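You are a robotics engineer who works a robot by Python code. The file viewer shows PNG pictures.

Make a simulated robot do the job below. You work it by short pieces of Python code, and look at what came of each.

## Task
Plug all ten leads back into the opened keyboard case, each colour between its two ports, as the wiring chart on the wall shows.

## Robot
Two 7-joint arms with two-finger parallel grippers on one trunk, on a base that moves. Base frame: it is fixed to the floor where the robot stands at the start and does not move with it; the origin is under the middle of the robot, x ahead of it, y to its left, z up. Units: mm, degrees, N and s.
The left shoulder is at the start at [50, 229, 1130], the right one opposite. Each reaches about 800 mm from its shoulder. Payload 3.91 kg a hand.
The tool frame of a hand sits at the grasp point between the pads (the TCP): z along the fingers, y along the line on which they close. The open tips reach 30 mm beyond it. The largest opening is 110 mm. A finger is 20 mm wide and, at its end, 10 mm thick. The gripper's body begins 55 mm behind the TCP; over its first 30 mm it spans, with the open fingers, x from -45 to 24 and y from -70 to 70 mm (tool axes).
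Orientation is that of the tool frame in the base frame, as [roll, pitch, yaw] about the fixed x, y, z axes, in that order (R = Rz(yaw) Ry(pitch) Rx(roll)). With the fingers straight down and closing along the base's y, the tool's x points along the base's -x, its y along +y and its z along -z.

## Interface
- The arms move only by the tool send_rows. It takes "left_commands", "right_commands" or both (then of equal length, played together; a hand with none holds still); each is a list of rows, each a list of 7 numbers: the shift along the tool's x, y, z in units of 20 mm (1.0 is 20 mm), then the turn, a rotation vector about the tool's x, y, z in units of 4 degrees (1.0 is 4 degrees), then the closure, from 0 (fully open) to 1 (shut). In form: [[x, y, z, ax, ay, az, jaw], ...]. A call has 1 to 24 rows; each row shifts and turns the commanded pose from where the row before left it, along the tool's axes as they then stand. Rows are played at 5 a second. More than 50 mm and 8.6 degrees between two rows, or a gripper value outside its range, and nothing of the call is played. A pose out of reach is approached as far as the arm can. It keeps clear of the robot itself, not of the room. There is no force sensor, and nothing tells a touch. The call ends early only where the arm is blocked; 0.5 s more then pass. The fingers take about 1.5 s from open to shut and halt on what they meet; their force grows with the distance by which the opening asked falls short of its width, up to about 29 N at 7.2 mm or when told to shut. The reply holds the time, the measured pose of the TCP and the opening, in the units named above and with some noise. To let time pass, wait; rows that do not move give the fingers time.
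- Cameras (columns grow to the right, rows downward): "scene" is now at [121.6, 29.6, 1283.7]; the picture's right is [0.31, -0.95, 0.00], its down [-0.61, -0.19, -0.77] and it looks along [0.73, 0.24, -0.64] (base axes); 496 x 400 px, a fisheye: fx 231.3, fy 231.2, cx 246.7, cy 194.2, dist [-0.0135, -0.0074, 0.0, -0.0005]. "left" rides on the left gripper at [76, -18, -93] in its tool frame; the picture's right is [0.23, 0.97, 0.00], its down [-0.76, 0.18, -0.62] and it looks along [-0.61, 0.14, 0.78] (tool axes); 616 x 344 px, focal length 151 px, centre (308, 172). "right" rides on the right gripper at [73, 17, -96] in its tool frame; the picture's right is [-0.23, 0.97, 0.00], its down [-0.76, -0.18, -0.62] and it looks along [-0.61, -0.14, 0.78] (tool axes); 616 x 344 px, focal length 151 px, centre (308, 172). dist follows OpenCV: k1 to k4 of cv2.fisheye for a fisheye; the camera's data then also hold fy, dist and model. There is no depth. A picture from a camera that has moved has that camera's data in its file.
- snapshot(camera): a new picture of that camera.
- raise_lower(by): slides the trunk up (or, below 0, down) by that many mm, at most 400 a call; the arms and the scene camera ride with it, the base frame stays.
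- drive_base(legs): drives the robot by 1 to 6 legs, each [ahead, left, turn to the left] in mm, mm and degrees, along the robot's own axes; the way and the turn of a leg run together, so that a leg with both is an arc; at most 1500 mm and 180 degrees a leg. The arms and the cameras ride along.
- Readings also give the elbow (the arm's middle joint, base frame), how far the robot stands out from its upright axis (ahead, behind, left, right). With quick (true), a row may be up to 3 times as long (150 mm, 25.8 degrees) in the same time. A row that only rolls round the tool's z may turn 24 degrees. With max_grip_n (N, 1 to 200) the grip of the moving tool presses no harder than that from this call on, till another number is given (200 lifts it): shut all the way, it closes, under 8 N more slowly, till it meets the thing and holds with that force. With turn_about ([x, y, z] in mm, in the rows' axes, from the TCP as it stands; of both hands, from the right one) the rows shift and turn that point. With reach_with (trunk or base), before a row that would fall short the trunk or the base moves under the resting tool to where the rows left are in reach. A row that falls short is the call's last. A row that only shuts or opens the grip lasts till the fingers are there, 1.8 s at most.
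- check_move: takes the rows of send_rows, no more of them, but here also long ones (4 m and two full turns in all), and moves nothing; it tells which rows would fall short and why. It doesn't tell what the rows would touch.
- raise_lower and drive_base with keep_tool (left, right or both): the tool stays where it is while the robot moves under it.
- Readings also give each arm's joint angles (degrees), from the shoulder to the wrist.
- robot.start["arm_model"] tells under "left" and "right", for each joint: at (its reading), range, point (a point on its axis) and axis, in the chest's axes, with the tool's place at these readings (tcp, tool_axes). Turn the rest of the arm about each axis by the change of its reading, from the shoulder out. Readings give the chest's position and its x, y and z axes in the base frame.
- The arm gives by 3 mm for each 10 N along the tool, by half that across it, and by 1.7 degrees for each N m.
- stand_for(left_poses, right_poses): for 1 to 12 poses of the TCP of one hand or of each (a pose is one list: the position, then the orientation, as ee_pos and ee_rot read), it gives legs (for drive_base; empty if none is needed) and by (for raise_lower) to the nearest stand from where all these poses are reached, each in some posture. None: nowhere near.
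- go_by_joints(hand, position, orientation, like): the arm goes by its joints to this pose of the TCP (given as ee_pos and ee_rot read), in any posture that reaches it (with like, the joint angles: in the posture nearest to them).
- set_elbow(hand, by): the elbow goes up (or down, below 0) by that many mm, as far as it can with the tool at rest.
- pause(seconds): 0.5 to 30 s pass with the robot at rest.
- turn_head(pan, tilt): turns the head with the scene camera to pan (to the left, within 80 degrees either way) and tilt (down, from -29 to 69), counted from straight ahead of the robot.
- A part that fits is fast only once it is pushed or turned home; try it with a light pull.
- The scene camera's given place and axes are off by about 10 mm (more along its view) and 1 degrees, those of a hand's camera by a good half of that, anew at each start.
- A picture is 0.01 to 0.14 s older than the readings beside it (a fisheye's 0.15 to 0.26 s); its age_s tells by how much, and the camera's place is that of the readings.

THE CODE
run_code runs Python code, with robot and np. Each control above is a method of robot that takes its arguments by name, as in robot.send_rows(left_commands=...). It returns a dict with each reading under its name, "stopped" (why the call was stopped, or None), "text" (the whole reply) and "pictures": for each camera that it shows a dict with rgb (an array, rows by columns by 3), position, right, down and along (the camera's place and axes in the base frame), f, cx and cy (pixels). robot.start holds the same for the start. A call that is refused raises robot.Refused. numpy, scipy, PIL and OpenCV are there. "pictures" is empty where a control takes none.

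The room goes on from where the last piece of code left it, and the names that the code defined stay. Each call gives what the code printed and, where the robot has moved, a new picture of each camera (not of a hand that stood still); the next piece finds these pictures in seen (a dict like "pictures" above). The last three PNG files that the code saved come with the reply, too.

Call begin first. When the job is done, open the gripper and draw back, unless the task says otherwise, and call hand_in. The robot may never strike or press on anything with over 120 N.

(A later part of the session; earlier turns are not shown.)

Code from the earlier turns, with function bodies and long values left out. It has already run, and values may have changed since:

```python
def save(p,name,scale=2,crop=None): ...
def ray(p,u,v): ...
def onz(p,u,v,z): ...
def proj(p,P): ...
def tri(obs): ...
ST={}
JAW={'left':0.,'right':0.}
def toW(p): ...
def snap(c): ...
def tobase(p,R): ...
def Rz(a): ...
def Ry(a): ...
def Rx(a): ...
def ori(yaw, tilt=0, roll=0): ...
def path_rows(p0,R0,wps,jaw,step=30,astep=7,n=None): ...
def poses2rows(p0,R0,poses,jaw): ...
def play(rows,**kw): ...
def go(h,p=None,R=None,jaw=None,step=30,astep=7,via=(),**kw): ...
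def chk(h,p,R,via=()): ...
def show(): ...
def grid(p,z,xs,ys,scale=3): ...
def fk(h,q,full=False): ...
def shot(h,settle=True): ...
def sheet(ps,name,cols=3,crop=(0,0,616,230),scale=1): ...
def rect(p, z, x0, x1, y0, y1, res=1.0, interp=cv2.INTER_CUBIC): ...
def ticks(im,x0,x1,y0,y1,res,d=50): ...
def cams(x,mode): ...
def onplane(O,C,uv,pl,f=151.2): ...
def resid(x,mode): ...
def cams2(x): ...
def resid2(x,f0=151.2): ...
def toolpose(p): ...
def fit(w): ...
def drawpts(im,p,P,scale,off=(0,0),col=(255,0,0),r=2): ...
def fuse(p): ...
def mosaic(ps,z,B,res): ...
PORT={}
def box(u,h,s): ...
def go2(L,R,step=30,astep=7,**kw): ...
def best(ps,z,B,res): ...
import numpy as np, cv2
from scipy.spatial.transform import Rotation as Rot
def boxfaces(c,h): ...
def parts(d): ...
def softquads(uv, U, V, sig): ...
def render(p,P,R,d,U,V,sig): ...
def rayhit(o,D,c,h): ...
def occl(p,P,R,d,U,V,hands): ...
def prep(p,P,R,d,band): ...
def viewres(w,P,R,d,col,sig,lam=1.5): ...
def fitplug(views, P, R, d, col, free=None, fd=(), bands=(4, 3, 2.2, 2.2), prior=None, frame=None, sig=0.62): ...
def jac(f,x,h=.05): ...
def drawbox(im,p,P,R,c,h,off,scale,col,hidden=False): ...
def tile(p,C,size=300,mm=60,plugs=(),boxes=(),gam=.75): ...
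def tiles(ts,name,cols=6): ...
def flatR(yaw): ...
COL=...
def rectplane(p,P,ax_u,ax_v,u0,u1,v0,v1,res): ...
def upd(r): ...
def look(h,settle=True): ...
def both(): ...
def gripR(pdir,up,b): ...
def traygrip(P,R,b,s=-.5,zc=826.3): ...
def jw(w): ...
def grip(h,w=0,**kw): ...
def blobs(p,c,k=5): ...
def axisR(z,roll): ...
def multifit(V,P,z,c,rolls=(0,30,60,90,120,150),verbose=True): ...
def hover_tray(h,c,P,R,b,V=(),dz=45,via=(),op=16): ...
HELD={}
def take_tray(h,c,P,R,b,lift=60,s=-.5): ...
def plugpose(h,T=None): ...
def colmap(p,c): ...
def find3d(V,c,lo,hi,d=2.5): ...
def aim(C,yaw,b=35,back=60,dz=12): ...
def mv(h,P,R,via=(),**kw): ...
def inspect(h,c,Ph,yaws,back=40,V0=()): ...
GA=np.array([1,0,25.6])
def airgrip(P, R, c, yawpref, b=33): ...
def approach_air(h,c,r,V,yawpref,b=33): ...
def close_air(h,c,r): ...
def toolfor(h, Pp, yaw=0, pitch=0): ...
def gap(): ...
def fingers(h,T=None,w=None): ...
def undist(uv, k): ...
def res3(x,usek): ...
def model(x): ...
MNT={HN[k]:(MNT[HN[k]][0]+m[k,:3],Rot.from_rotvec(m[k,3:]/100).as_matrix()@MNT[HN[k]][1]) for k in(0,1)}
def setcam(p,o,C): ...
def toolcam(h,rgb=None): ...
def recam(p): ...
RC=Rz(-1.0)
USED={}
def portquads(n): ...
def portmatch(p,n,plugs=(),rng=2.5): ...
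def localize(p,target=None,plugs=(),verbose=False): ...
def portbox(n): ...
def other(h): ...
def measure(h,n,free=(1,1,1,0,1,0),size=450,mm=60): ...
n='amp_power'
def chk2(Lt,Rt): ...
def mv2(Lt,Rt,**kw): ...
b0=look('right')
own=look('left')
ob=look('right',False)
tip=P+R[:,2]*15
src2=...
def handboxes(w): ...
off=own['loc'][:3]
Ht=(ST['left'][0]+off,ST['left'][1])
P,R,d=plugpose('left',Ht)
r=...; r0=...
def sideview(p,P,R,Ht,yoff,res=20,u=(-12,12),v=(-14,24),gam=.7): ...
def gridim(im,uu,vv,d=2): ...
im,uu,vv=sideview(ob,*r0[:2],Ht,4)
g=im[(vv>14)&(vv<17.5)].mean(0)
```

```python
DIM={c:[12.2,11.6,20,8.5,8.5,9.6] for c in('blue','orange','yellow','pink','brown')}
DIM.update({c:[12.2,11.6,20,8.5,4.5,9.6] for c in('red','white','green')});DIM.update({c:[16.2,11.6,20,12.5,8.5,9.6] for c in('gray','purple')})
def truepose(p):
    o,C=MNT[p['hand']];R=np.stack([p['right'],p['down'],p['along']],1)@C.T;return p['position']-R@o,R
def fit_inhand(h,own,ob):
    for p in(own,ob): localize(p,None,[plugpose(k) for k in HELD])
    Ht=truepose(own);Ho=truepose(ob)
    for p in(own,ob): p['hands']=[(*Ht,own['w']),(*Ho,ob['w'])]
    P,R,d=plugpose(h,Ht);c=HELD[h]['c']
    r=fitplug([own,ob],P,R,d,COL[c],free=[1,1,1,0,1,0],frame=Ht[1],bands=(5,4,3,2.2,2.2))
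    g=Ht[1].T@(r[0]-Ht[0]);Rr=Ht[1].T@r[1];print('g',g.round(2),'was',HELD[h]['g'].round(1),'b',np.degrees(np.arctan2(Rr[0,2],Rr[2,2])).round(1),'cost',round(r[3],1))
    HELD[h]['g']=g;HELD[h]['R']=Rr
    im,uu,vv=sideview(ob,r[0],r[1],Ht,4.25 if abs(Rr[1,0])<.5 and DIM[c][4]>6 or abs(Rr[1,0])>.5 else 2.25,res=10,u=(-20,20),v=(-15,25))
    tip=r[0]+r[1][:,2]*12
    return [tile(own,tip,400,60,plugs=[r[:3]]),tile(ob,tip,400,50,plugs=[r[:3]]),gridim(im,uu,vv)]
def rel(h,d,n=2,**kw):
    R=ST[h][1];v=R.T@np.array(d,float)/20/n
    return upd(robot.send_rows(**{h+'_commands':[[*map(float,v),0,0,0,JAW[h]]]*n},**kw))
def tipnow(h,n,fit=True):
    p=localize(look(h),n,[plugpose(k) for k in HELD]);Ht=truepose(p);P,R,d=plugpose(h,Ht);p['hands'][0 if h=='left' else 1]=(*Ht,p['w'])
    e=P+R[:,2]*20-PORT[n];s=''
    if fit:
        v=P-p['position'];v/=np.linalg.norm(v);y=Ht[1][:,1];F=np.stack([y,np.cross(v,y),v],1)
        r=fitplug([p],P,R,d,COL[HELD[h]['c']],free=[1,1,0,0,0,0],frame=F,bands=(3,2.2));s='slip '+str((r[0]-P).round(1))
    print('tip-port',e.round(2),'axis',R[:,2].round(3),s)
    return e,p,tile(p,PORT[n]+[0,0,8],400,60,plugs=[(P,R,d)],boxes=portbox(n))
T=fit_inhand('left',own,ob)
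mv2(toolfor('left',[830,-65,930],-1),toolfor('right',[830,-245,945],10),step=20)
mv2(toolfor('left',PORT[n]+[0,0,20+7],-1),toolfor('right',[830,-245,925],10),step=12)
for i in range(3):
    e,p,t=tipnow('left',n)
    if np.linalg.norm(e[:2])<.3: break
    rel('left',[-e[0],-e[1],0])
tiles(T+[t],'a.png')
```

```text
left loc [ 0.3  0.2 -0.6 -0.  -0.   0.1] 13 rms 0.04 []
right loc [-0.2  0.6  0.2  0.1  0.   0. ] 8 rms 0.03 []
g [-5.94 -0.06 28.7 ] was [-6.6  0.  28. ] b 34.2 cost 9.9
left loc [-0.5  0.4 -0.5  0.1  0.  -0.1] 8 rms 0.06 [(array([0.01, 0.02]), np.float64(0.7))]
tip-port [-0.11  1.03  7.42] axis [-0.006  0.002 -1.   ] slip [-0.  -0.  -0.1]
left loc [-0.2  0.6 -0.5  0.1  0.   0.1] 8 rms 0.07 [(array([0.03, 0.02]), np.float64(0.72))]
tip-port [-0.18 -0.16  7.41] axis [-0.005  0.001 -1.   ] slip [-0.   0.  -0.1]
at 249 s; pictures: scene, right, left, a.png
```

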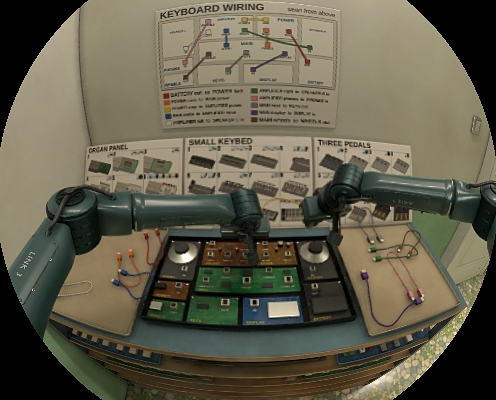

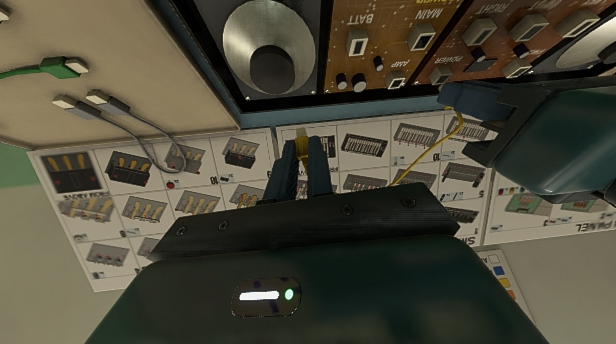

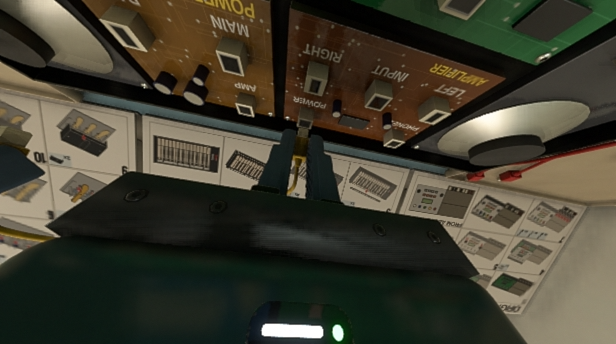

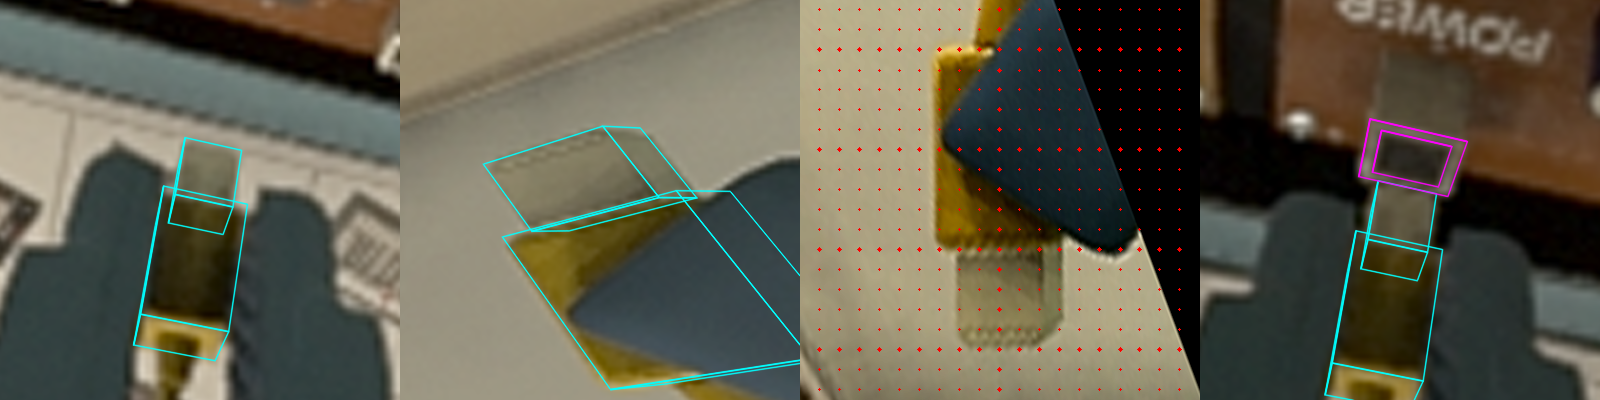

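```python
T=[];zc=e[2]
for dz in(6.4,4,4,3,1.5):
    rel('left',[0,0,-dz],n=3);zc-=dz;print('cmd',round(zc,1));e,p,t=tipnow('left',n);T.append(t)
    if e[2]-zc>2.2: break
tiles(T,'a.png')
```

```text
cmd 1.0
left loc [-0.5  0.2 -0.2  0.   0.   0. ] 7 rms 0.08 []
tip-port [ 0.56 -0.1   1.11] axis [-0.005  0.002 -1.   ] slip [0.  0.3 0. ]
cmd -3.0
left loc [-0.4  0.2  0.1  0.1 -0.  -0.1] 7 rms 0.09 []
tip-port [ 0.21  0.1  -1.98] axis [-0.004  0.002 -1.   ] slip [-0.   0.1 -0. ]
cmd -7.0
left loc [-0.1  0.   0.5  0.  -0.  -0. ] 7 rms 0.07 []
tip-port [ 0.22  0.08 -4.18] axis [-0.004  0.003 -1.   ] slip [-0. -0. -0.]
at 253 s; pictures: scene, left, a.png
```

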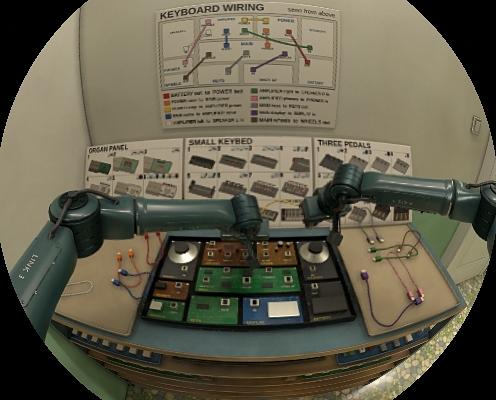

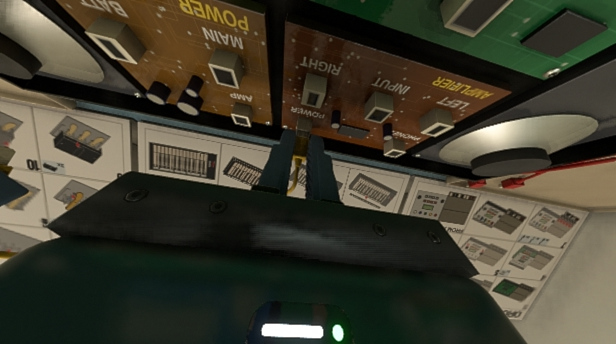

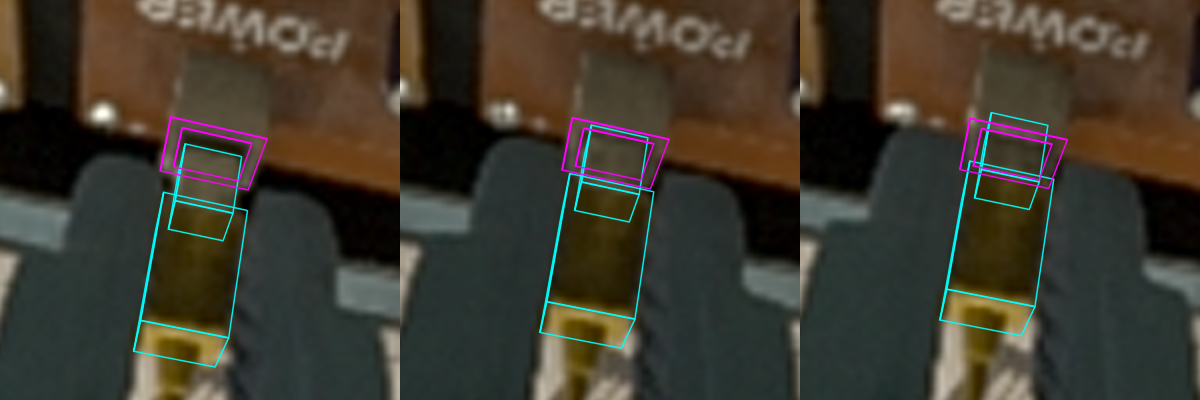

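```python
T=[]
for dz in(2,2,2,2):
    rel('left',[0,0,-dz],n=2);zc-=dz;print('cmd',round(zc,1));e,p,t=tipnow('left',n);T.append(t)
    if e[2]-zc>6 or e[2]<-9.7: break
ob=localize(look('right'),None,[plugpose(k) for k in HELD])
tiles(T+[tile(ob,PORT[n],400,70,boxes=portbox(n))],'a.png')
```

```text
cmd -9.0
left loc [ 0.2  0.1  0.1  0.1 -0.   0. ] 7 rms 0.09 []
tip-port [ 0.23  0.1  -4.81] axis [-0.003  0.002 -1.   ] slip [-0.  -0.1 -0. ]
cmd -11.0
left loc [ 0.   0.1  0.3  0.  -0.  -0.1] 7 rms 0.08 []
tip-port [ 0.21  0.07 -5.18] axis [ 0.003  0.003 -1.   ] slip [-0. -0. -0.]
cmd -13.0
left loc [-0.   0.6  0.8  0.  -0.  -0. ] 7 rms 0.08 []
tip-port [ 0.25  0.04 -6.13] axis [ 0.002  0.003 -1.   ] slip [-0.   0.1 -0.1]
right loc [ 0.6  0.2  1.2  0.1 -0.1  0. ] 6 rms 0.1 []
at 257 s; pictures: scene, a.png
```

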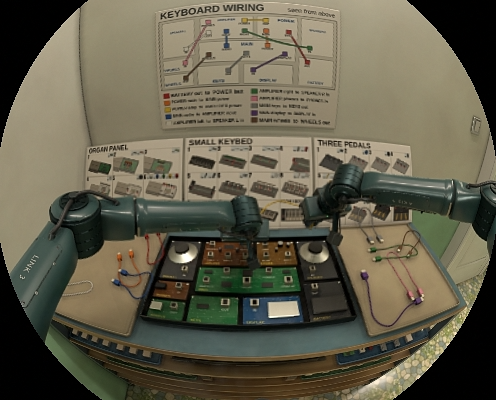

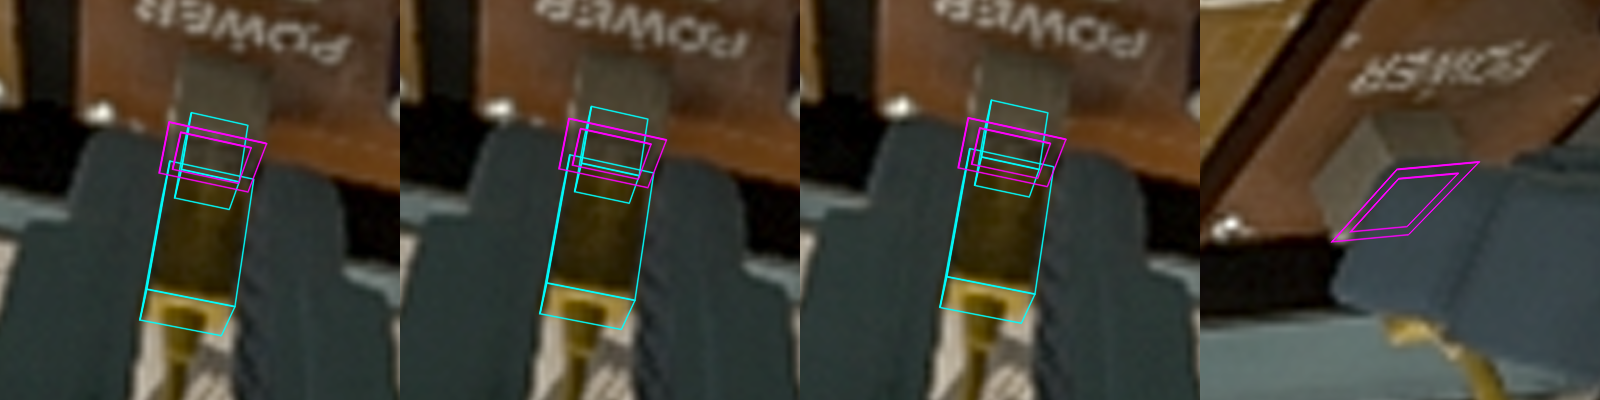

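```python
T=[]
for dz in(3,3,2,2):
    rel('left',[0,0,dz],n=2);zc+=dz;print('cmd',round(zc,1));e,p,t=tipnow('left',n);T.append(tile(p,PORT[n]+[0,0,5],400,40));print(ST['left'][0].round(1),ST['left_w'])
tiles(T,'a.png')
```

```text
cmd -10.0
left loc [-0.6  0.7  0.9  0.  -0.  -0. ] 7 rms 0.09 []
tip-port [ 0.24  0.04 -6.09] axis [ 0.     0.003 -1.   ] slip [-0.   0.  -0.1]
[822.6 -71.3 880.8] 11.7
cmd -7.0
left loc [-0.2  0.3  0.3  0.  -0.  -0. ] 7 rms 0.08 []
tip-port [ 0.23  0.05 -6.14] axis [-0.003  0.002 -1.   ] slip [-0.  -0.  -0.1]
[822.4 -70.9 881.4] 11.7
cmd -5.0
left loc [-0.4  0.4  0.1 -0.   0.   0. ] 7 rms 0.08 []
tip-port [ 0.2   0.06 -6.11] axis [-0.007  0.002 -1.   ] slip [-0.1 -0.  -0.1]
[822.7 -71.  881.7] 11.7
cmd -3.0
left loc [-0.1  0.1  0.1  0.  -0.  -0. ] 7 rms 0.08 []
tip-port [ 0.22  0.06 -4.1 ] axis [-0.008  0.002 -1.   ] slip [-0.  -0.1 -0. ]
[822.5 -70.7 883.7] 11.7
at 261 s; pictures: scene, a.png
```

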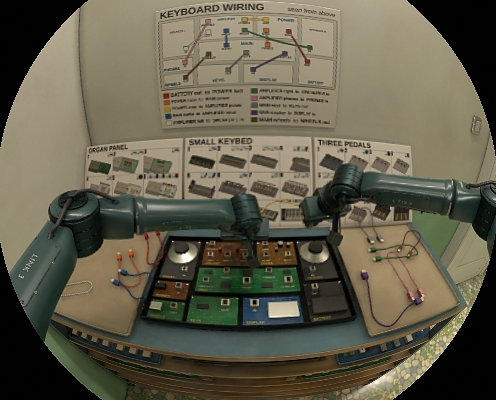

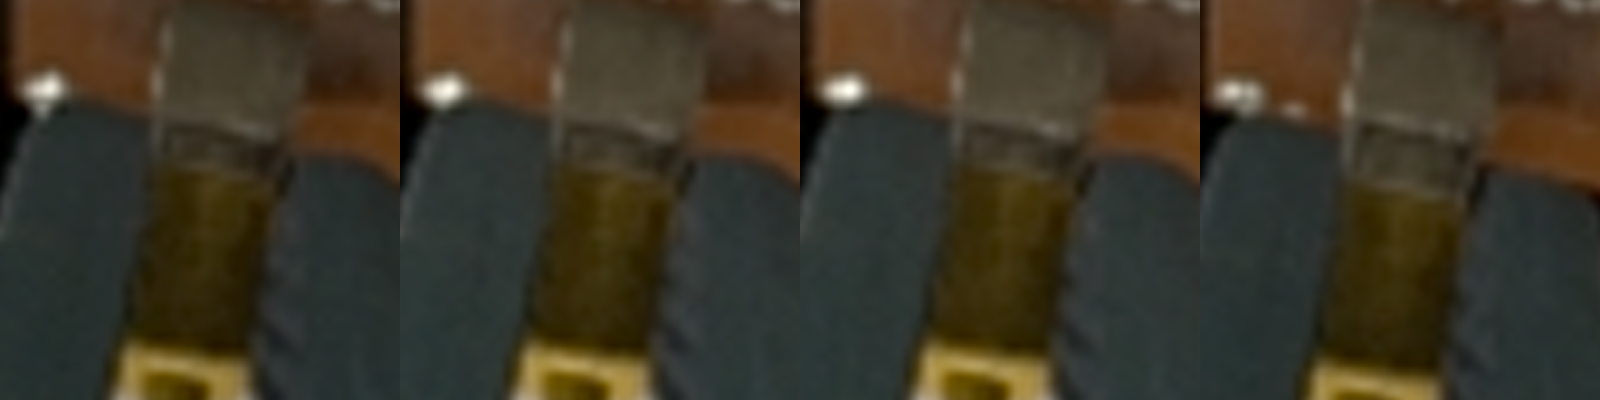

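```python
def turn(h,rv,about,d=(0,0,0),n=2):
    P,R=ST[h];poses=[]
    for i in range(1,n+1):
        Q=Rot.from_rotvec(np.radians(rv)*i/n).as_matrix();poses.append((about+Q@(P-about)+np.array(d)*i/n,Q@R))
    return play({h:poses2rows(P,R,poses,JAW[h])})
turn('left',[0,-1.0,0],PORT[n]-[0,0,2])
T=[]
for dz in(2,2,2,2,2):
    rel('left',[0,0,-dz],n=2);zc-=dz;print('cmd',round(zc,1));e,p,t=tipnow('left',n);T.append(tile(p,PORT[n]+[0,0,5],400,40))
    if e[2]-zc>6: break
tiles(T,'a.png')
```

```text
cmd -5.0
left loc [-0.5 -0.3  0.9  0.  -0.  -0. ] 7 rms 0.08 []
tip-port [ 0.25  0.06 -3.93] axis [ 0.016  0.003 -1.   ] slip [0. 0. 0.]
cmd -7.0
left loc [-0.6 -0.2  0.6  0.  -0.   0. ] 7 rms 0.08 []
tip-port [ 0.26  0.07 -4.24] axis [ 0.02   0.002 -1.   ] slip [-0.  0. -0.]
cmd -9.0
left loc [ 0.2  0.9  0.5  0.1 -0.  -0. ] 7 rms 0.06 []
tip-port [ 0.26  0.04 -4.72] axis [ 0.022  0.003 -1.   ] slip [-0.  0. -0.]
cmd -11.0
left loc [ 0.   0.4  0.5  0.  -0.   0. ] 7 rms 0.07 []
tip-port [ 0.29  0.04 -5.49] axis [ 0.025  0.003 -1.   ] slip [-0. -0. -0.]
cmd -13.0
left loc [ 0.1  0.5  0.7  0.  -0.   0. ] 7 rms 0.07 []
tip-port [ 0.28  0.03 -6.  ] axis [ 0.026  0.003 -1.   ] slip [-0. -0. -0.]
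at 267 s; pictures: scene, a.png
```

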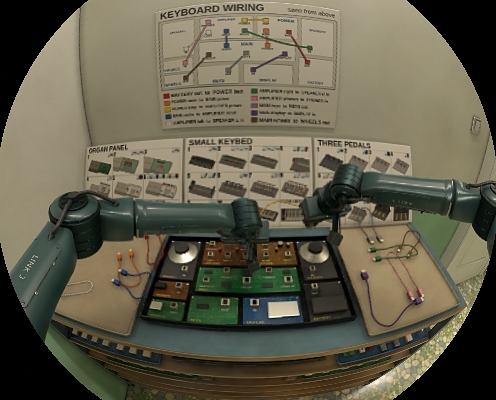

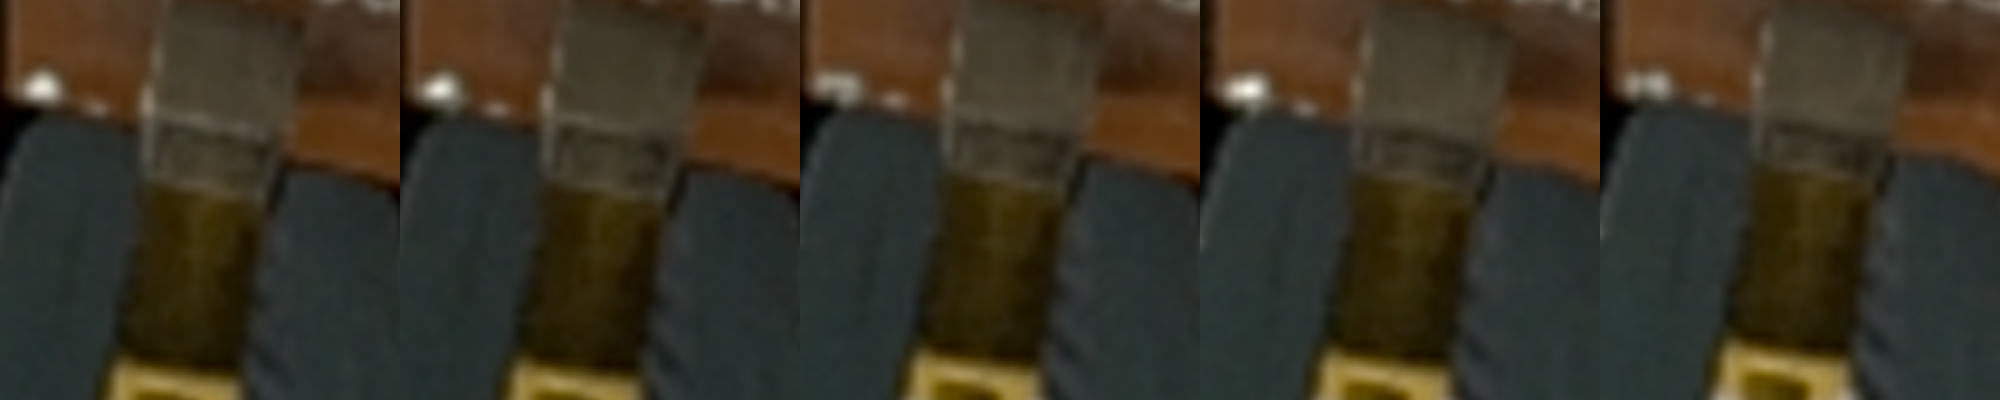

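```python
T=[]
for dz in(1.5,1.5,1.5,1.5):
    rel('left',[0,0,-dz],n=2);zc-=dz;print('cmd',round(zc,1));e,p,t=tipnow('left',n);T.append(tile(p,PORT[n]+[0,0,5],400,40));print(ST['chest'].round(1),ST['left'][0].round(1))
    if e[2]-zc>11 or e[2]<-9.6: break
tiles(T,'a.png')
```

```text
cmd -14.5
left loc [-0.2  0.4  0.8  0.  -0.   0. ] 7 rms 0.08 []
tip-port [ 0.3   0.03 -6.14] axis [ 0.026  0.003 -1.   ] slip [-0. -0. -0.]
[ 214.8  -80.3 1130. ] [821.2 -71.1 880.2]
cmd -16.0
left loc [-0.8  0.4  0.5  0.1 -0.  -0. ] 7 rms 0.12 []
tip-port [ 0.31  0.05 -9.55] axis [ 0.025  0.003 -1.   ] slip [-0.  -0.  -0.1]
[ 215.   -80.3 1130. ] [821.9 -71.  877.1]
cmd -17.5
left loc [ 0.1  0.5  0.6  0.1 -0.  -0. ] 6 rms 0.07 []
tip-port [  0.34   0.03 -10.45] axis [ 0.027  0.003 -1.   ] slip [-0.  -0.  -0.1]
[ 214.8  -80.2 1130. ] [820.9 -71.2 876.1]
at 271 s; pictures: scene, left, a.png
```

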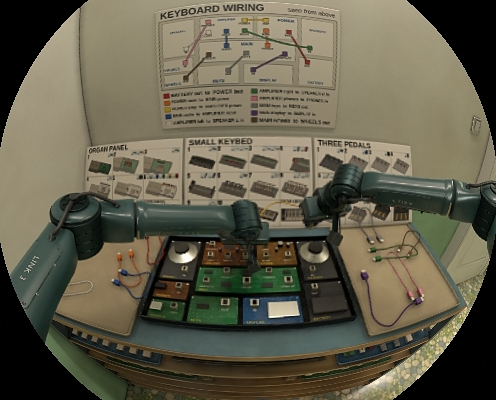

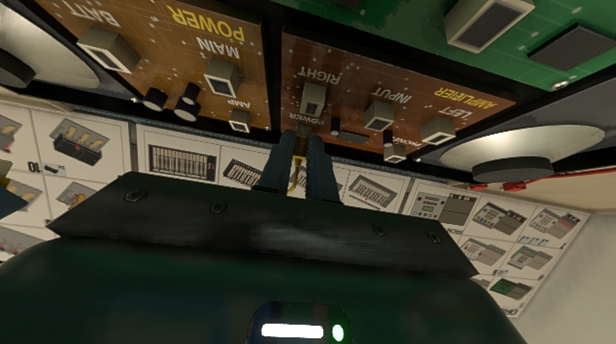

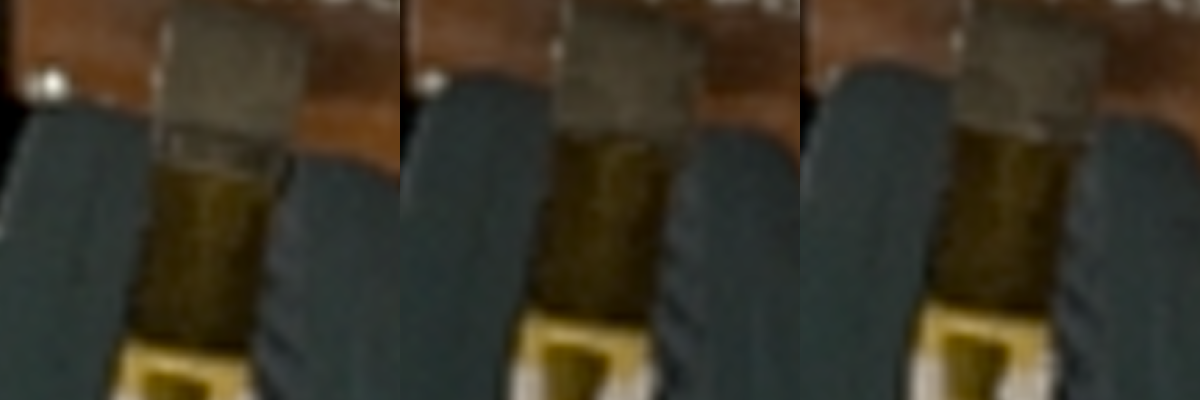

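```python
T=[]
for dz in(-1.5,-1.5,5,5,2,1.5):
    rel('left',[0,0,dz],n=2);zc+=dz;print('cmd',round(zc,1));e,p,t=tipnow('left',n);T.append(tile(p,PORT[n]+[0,0,5],300,40))
tiles(T,'a.png')
```

```text
cmd -19.0
left loc [ 0.1 -0.1  0.8  0.  -0.  -0. ] 6 rms 0.06 []
tip-port [  0.34   0.04 -10.51] axis [ 0.026  0.003 -1.   ] slip [-0.  -0.  -0.1]
cmd -20.5
left loc [ 0.3  0.2  0.8  0.  -0.1  0. ] 6 rms 0.06 []
tip-port [  0.35   0.04 -10.55] axis [ 0.027  0.003 -1.   ] slip [-0.  -0.  -0.1]
cmd -15.5
left loc [-0.4  0.4  0.2  0.1 -0.  -0. ] 7 rms 0.11 []
tip-port [  0.31   0.03 -10.54] axis [ 0.021  0.003 -1.   ] slip [-0.  -0.  -0.1]
cmd -10.5
left loc [-0.   0.6  0.3  0.1 -0.  -0. ] 7 rms 0.1 []
tip-port [  0.23   0.04 -10.54] axis [ 0.009  0.003 -1.   ] slip [-0.  -0.  -0.1]
cmd -8.5
left loc [-1.1  0.2  0.   0.   0.  -0. ] 7 rms 0.12 []
tip-port [  0.22   0.04 -10.47] axis [ 0.008  0.003 -1.   ] slip [-0.  -0.  -0.1]
cmd -7.0
left loc [-1.   0.3 -0.7  0.   0.  -0. ] 7 rms 0.1 []
tip-port [ 0.19  0.03 -9.62] axis [ 0.005  0.003 -1.   ] slip [-0.  -0.  -0.1]
at 277 s; pictures: scene, a.png
```

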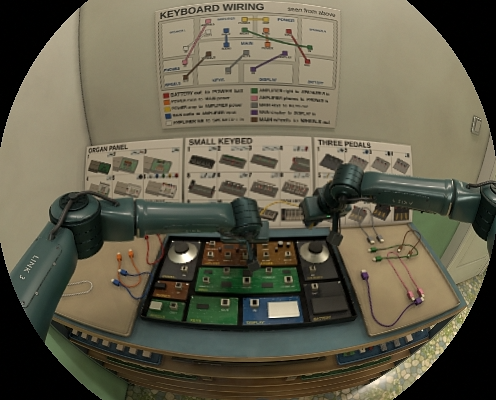

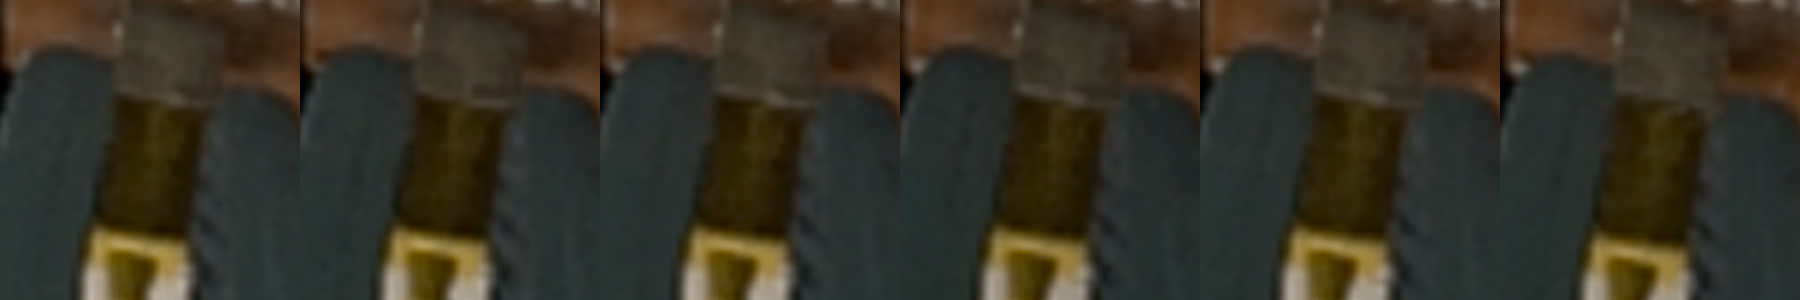

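```python
rel('left',[0,0,-12],n=4);zc-=12;e,p,t=tipnow('left',n)
rel('left',[0,0,7.5],n=3);zc+=7.5;e,p,t=tipnow('left',n)
def release(h,n):
    c=HELD[h]['c'];P,R,d=plugpose(h);grip(h,ST[h+'_w']+14);del HELD[h];USED[n]=c
    Pt,Rt=ST[h];go(h,Pt-Rt[:,2]*40+[0,0,5],Rt,step=10)
def seated(n):
    return PORT[n]+[0,0,9.6],np.stack([RC[:,0],-RC[:,1],-RC[:,2]],1),DIM[USED[n]]
release('left',n)
p=localize(look('left'),None,[plugpose('right')]);q=localize(look('right',False),None,[plugpose('right')])
tiles([tile(k,PORT[n]+[0,0,10],450,70,plugs=[seated(n)]) for k in(p,q)]+[tile(q,PORT[n]+[0,0,10],450,70)],'a.png')
```

```text
left loc [-0.1  0.9  0.5  0.  -0.   0. ] 7 rms 0.09 []
tip-port [  0.36   0.   -10.26] axis [ 0.021  0.002 -1.   ] slip [-0.1 -0.  -0.1]
left loc [ 0.1  0.5  0.7  0.  -0.   0. ] 7 rms 0.1 []
tip-port [  0.31   0.03 -10.27] axis [ 0.013  0.002 -1.   ] slip [-0.  -0.  -0.1]
left width 25.8
left loc [-0.1  0.7  0.2  0.  -0.  -0. ] 9 rms 0.05 []
right loc [-0.4  0.9  0.1  0.   0.   0.1] 6 rms 0.04 []
at 283 s; pictures: scene, left, a.png
```

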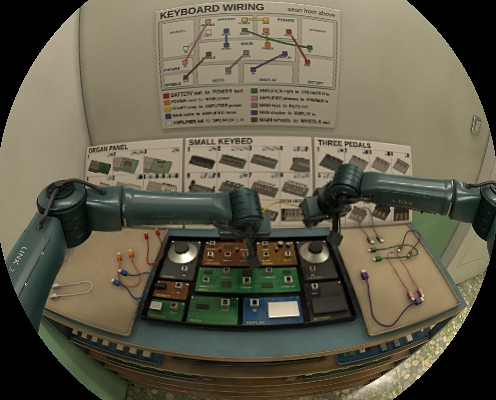

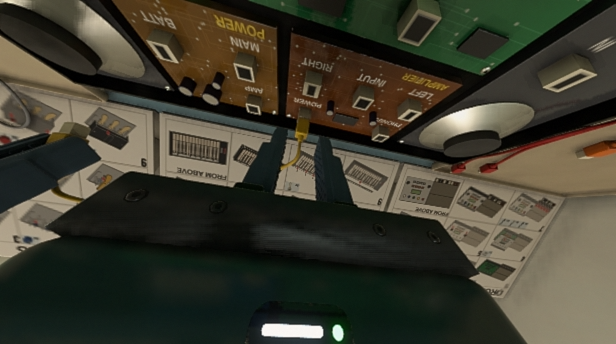

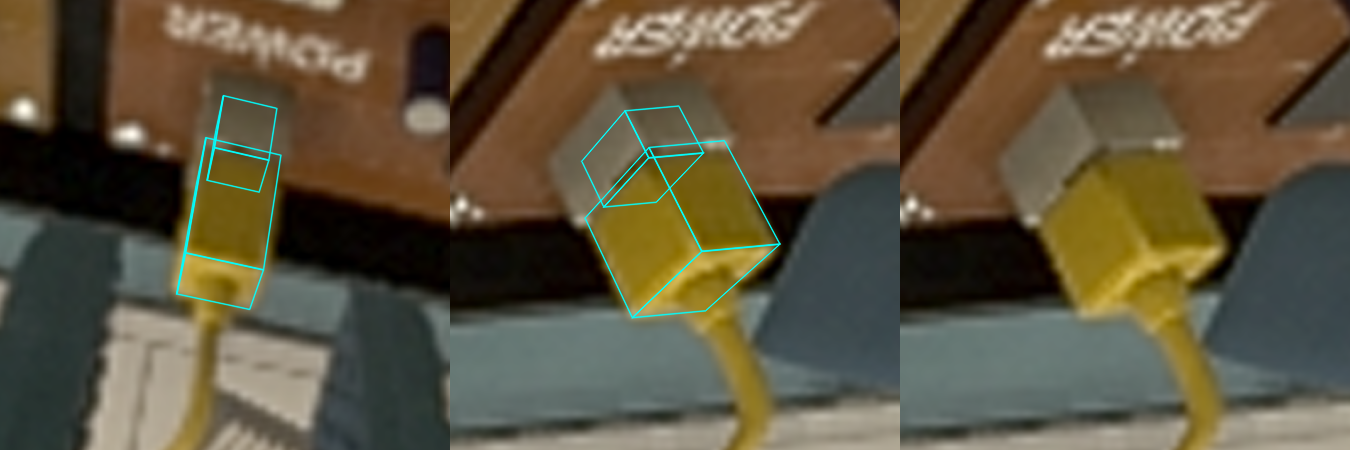

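```python
def viewer(h,Pp,yaw):
    if h in HELD: return toolfor(h,Pp,yaw)
    R=ori(yaw,34);return np.array(Pp,float)-R@GA,R
def inhand(h,Pp,via=None):
    s=1 if h=='right' else -1;Pp=np.array(Pp,float);o=other(h)
    tg={h:toolfor(h,Pp,0),o:viewer(o,Pp+[75,s*165,-50],-s*30)}
    if not mv2(tg['left'],tg['right'],step=20): return []
    own=look(h);ob=look(o,False);ST['ih']=(own,ob)
    return fit_inhand(h,own,ob)
go('left',[780,-20,960],ori(-10,34),step=15)
T=inhand('right',[760,-150,990]);tiles(T,'a.png');show()
```

```text
right loc [-0.4  0.1 -0.2  0.   0.  -0. ] 8 rms 0.03 []
left loc [ 0.   0.4 -0.4  0.   0.   0. ] 7 rms 0.03 []
g [ 1.35  0.84 25.43] was [ 0.6  0.  26. ] b 37.7 cost 9.4
left [823.4  20.8 962.8] z [ 0.49 -0.28 -0.83] x [-0.72  0.41 -0.56] w 25.8 q [  96.    32.7 -100.6   86.7 -101.1   52.3 -150. ] elb [ 539.  303. 1153.]
right [ 745.3 -149.4 1013.3] z [ 0.55  0.   -0.83] x [-0.83 -0.   -0.55] w 11.7 q [ 105.8   27.1 -101.3  103.8 -110.5   75.3  -99.4] elb [ 543. -433. 1203.]
chest [ 216.2  -80.4 1130.7] t 286.3
at 286 s; pictures: scene, right, left, a.png
```

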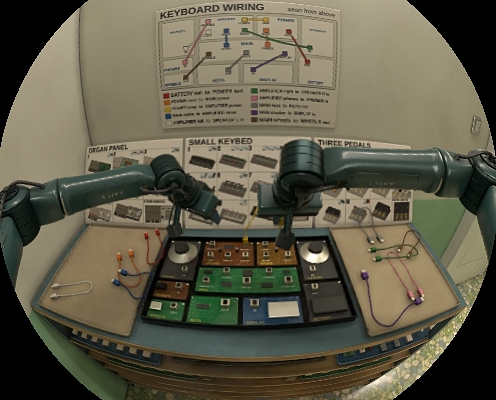

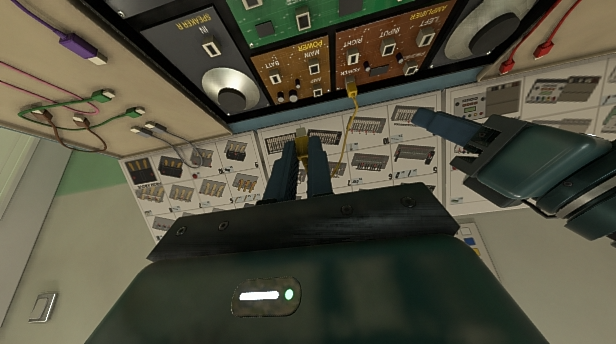

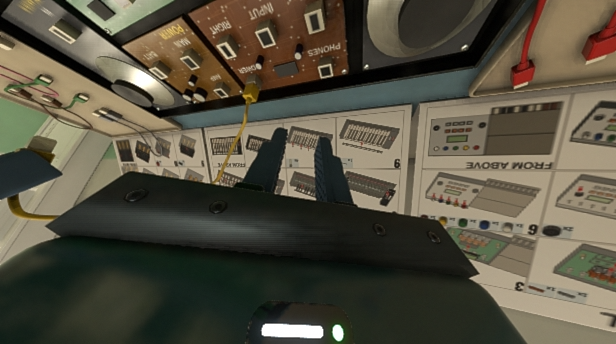

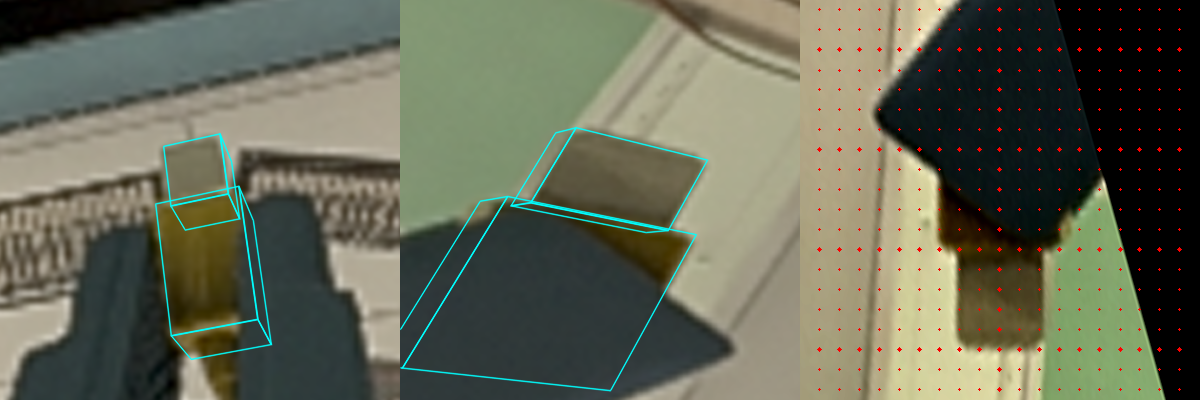

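```python
GY={'left':-.1,'right':.3}
def align(h,n,yaw=-1,dz=7):
    HELD[h]['g'][1]=GY[h]
    go(h,*toolfor(h,PORT[n]+[0,0,20+dz],yaw),step=10)
    for i in range(4):
        e,p,t=tipnow(h,n)
        if np.linalg.norm(e[:2])<.35: break
        rel(h,[-e[0],-e[1],0])
    return e,t
def push(h,n,e,final=-21.):
    zc=e[2];T=[]
    rel(h,[0,0,1-zc],n=3);zc=1;e,p,t=tipnow(h,n,False)
    if np.linalg.norm(e[:2])>.4: rel(h,[-e[0],-e[1],0])
    rel(h,[0,0,-5.5],n=3);zc-=5.5;e,p,t=tipnow(h,n);T.append(t)
    if e[2]>-2.2: print('NOT IN');rel(h,[0,0,9],n=3);return False,T
    for z in(-12,-17,final):
        rel(h,[0,0,z-zc],n=3);zc=z;print('cmd',z,end=' ');e,p,t=tipnow(h,n)
    T.append(t);ok=e[2]<-9.7
    rel(h,[0,0,(e[2]-.7)-zc],n=3);e,p,t=tipnow(h,n,False)
    return ok,T
n='pow_amp'
mv2(viewer('left',[830,60,945],-10),toolfor('right',[835,-130,930],-1),step=20)
e,t=align('right',n);ok,T=push('right',n,e);tiles([t]+T,'a.png');print(ok)
```

```text
right loc [-0.7 -0.2  0.5  0.  -0.   0.1] 6 rms 0.08 [(array([-0.07,  0.08]), np.float64(0.72))]
tip-port [-0.79  0.12  8.6 ] axis [ 0.003 -0.    -1.   ] slip [-0.1 -0.2 -0.1]
right loc [-0.5  0.3  0.2  0.1 -0.   0.1] 6 rms 0.1 [(array([-0.07,  0.04]), np.float64(0.69))]
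tip-port [0.15 1.18 8.66] axis [ 0.004 -0.001 -1.   ] slip [-0.  -0.3 -0.1]
right loc [-0.7  0.2  0.   0.   0.   0.1] 6 rms 0.08 [(array([-0.04,  0.1 ]), np.float64(0.62))]
tip-port [-0.7  -1.06  7.49] axis [ 0.003 -0.    -1.   ] slip [-0.1 -0.1 -0.3]
right loc [-0.4  0.1 -0.1  0.   0.   0. ] 6 rms 0.08 [(array([-0.12,  0.03]), np.float64(0.66))]
tip-port [0.21 0.11 7.44] axis [ 0.003 -0.    -1.   ] slip [-0.1 -0.2 -0.2]
right loc [-0.5 -0.3 -0.1  0.   0.   0. ] 5 rms 0.07 []
tip-port [ 0.69 -0.02  1.39] axis [ 0.003  0.    -1.   ] 
right loc [-0.3 -0.4  0.2 -0.  -0.   0. ] 6 rms 0.04 []
tip-port [-0.07  0.06 -2.27] axis [ 0.004  0.003 -1.   ] slip [-0.2 -0.1 -0.4]
cmd -12 right loc [ 0.3 -0.3  1.2  0.1 -0.1 -0. ] 6 rms 0.07 []
tip-port [-0.12  0.1  -5.4 ] axis [ 0.01   0.001 -1.   ] slip [-0.2  0.2 -0.4]
cmd -17 right loc [-0.2 -0.7  0.5  0.  -0.   0. ] 6 rms 0.09 []
tip-port [-0.09  0.15 -9.93] axis [ 0.01  -0.001 -1.   ] slip [-0.2  0.1 -0.4]
cmd -21.0 right loc [-0.  -0.6  0.4  0.  -0.  -0.1] 6 rms 0.07 []
tip-port [  0.05   0.12 -10.05] axis [ 0.015  0.002 -1.   ] slip [-0.2  0.2 -0.5]
right loc [-0.7 -0.4 -0.  -0.   0.   0. ] 6 rms 0.07 []
tip-port [ -0.14   0.11 -10.01] axis [-0.001 -0.    -1.   ] 
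True
at 302 s; pictures: scene, right, left, a.png
```

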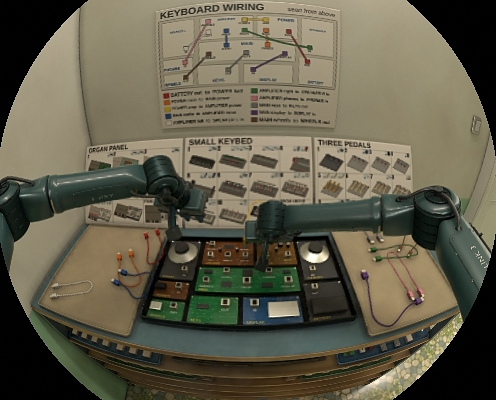

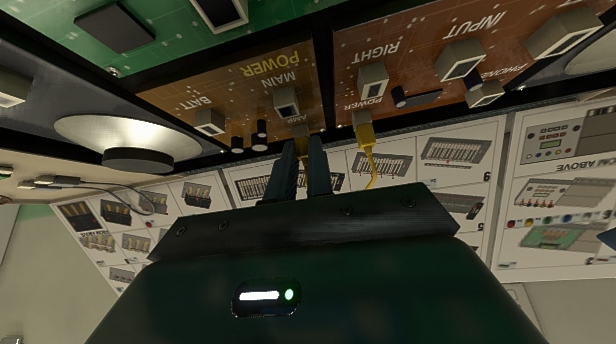

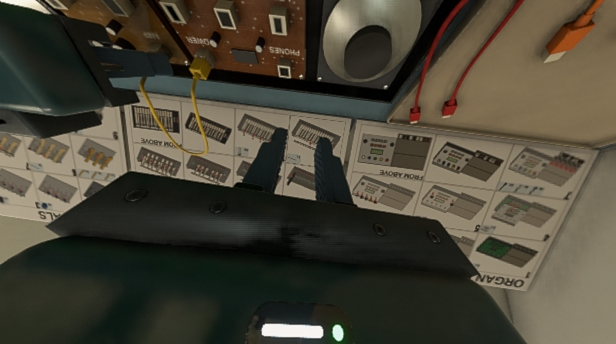

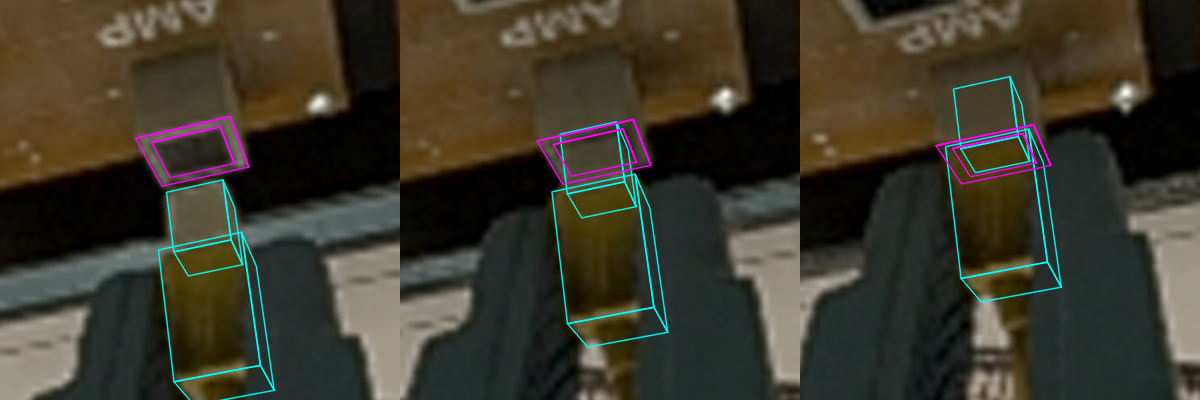

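```python
release('right',n);GY['right']=.2
go2((np.array([740,60,1000.]),ori(-10,25)),(np.array([740,-200,1000.]),ori(10,25)),step=20)
p=localize(look('left'));q=localize(look('right',False))
C=np.array([843,-100,900.])
tiles([tile(k,C,600,260) for k in(p,q)]+[tile(q,PORT[n]+[0,0,10],600,70,plugs=[seated(n)])],'a.png')
```

```text
right width 25.7
right err [-2.  -0.3 -0.2] 0.1
left loc [ 0.  -0.2 -0.4  0.   0.   0. ] 9 rms 0.05 []
right loc [-0.1  1.2  0.1  0.1  0.   0.1] 8 rms 0.04 []
at 306 s; pictures: scene, right, left, a.png
```

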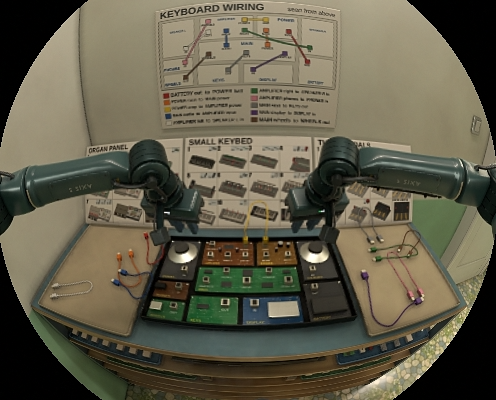

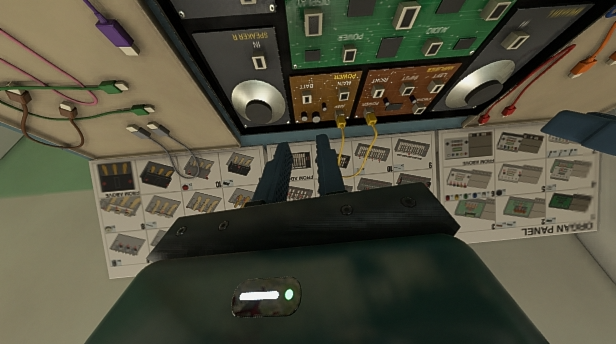

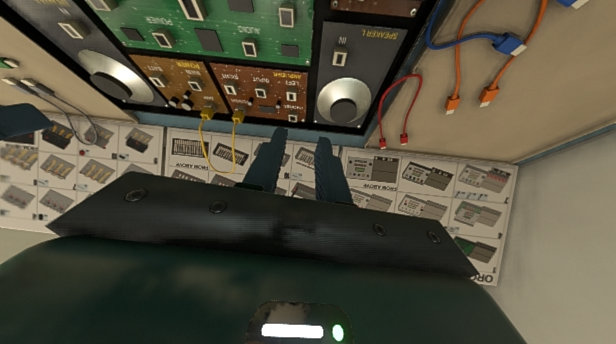

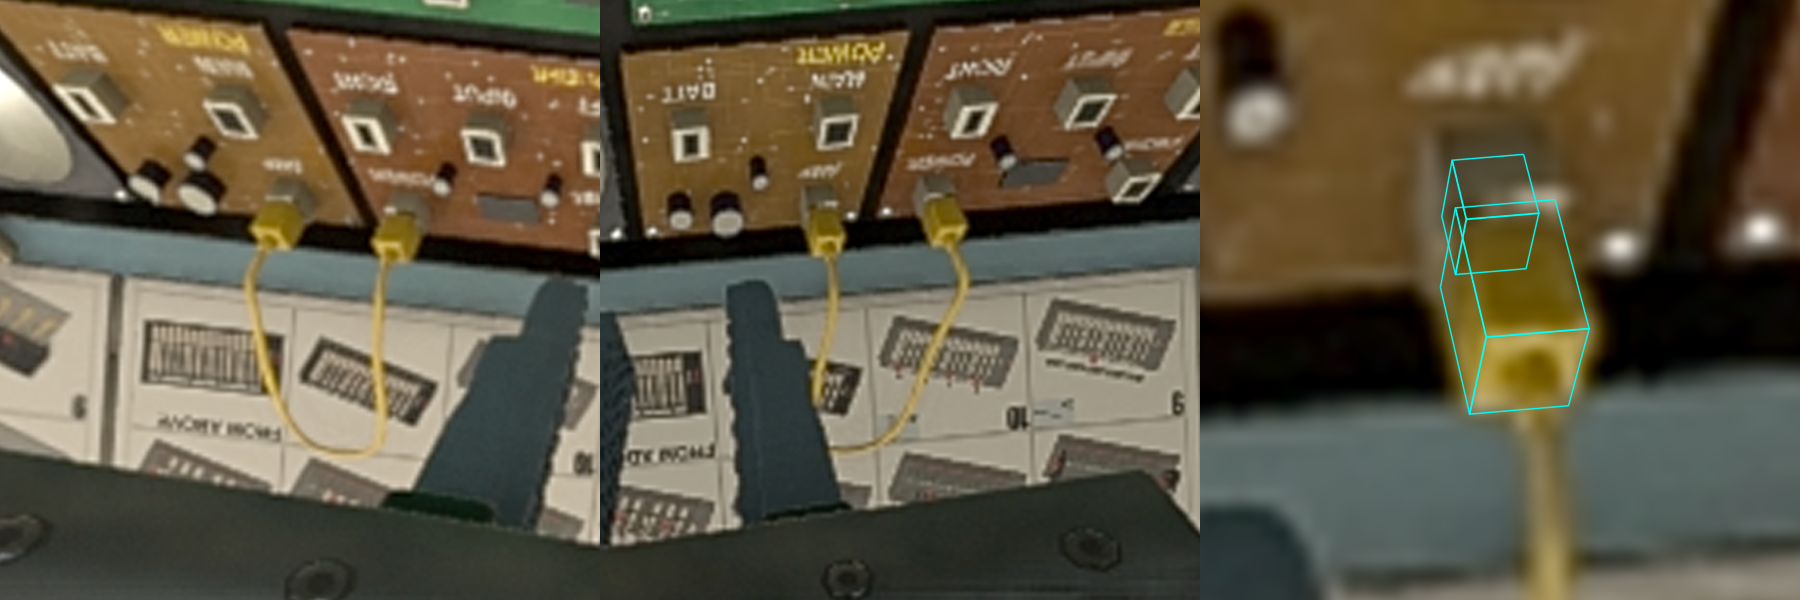

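```python
go('right',[620,-250,1040],ori(10,25),jaw=jw(60))
V=[]
for P,R in[([720,200,1010],ori(90,0)),([800,230,950],ori(190,-35))]:
    mv('left',P,R,jaw=jw(40));V.append(look('left'))
def topview(V,B,res=4,z=835,name='a.png'):
    out=None
    for p in V:
        a=rect(p,z,*B,res=res).astype(np.float32)
        U,W=np.meshgrid(np.arange(616.),np.arange(344.));D=np.outer((U.ravel()-p['cx'])/p['f'],p['right'])+np.outer((W.ravel()-p['cy'])/p['f'],p['down'])+p['along'];oc=np.zeros(len(D),bool)
        for (HP,HR,w) in p['hands']:
            for c,h in handboxes(w): oc|=np.isfinite(rayhit(HR.T@(p['position']-HP),D@HR,c,h+1))
        mk=rect({**p,'rgb':(~oc).reshape(344,616).astype(np.uint8)},z,*B,res=res,interp=cv2.INTER_NEAREST);a[mk==0]=np.nan
        out=a if out is None else np.where(np.isnan(out),a,out)
    save(ticks((255*(np.nan_to_num(out)/255)**.75).astype(np.uint8),*B,res),name,1)
topview(V[::-1],(740,940,140,340),3.5)
```

```text
right err [-0.6  3.5  0.5] 0.5
at 316 s; pictures: scene, right, left, a.png
```

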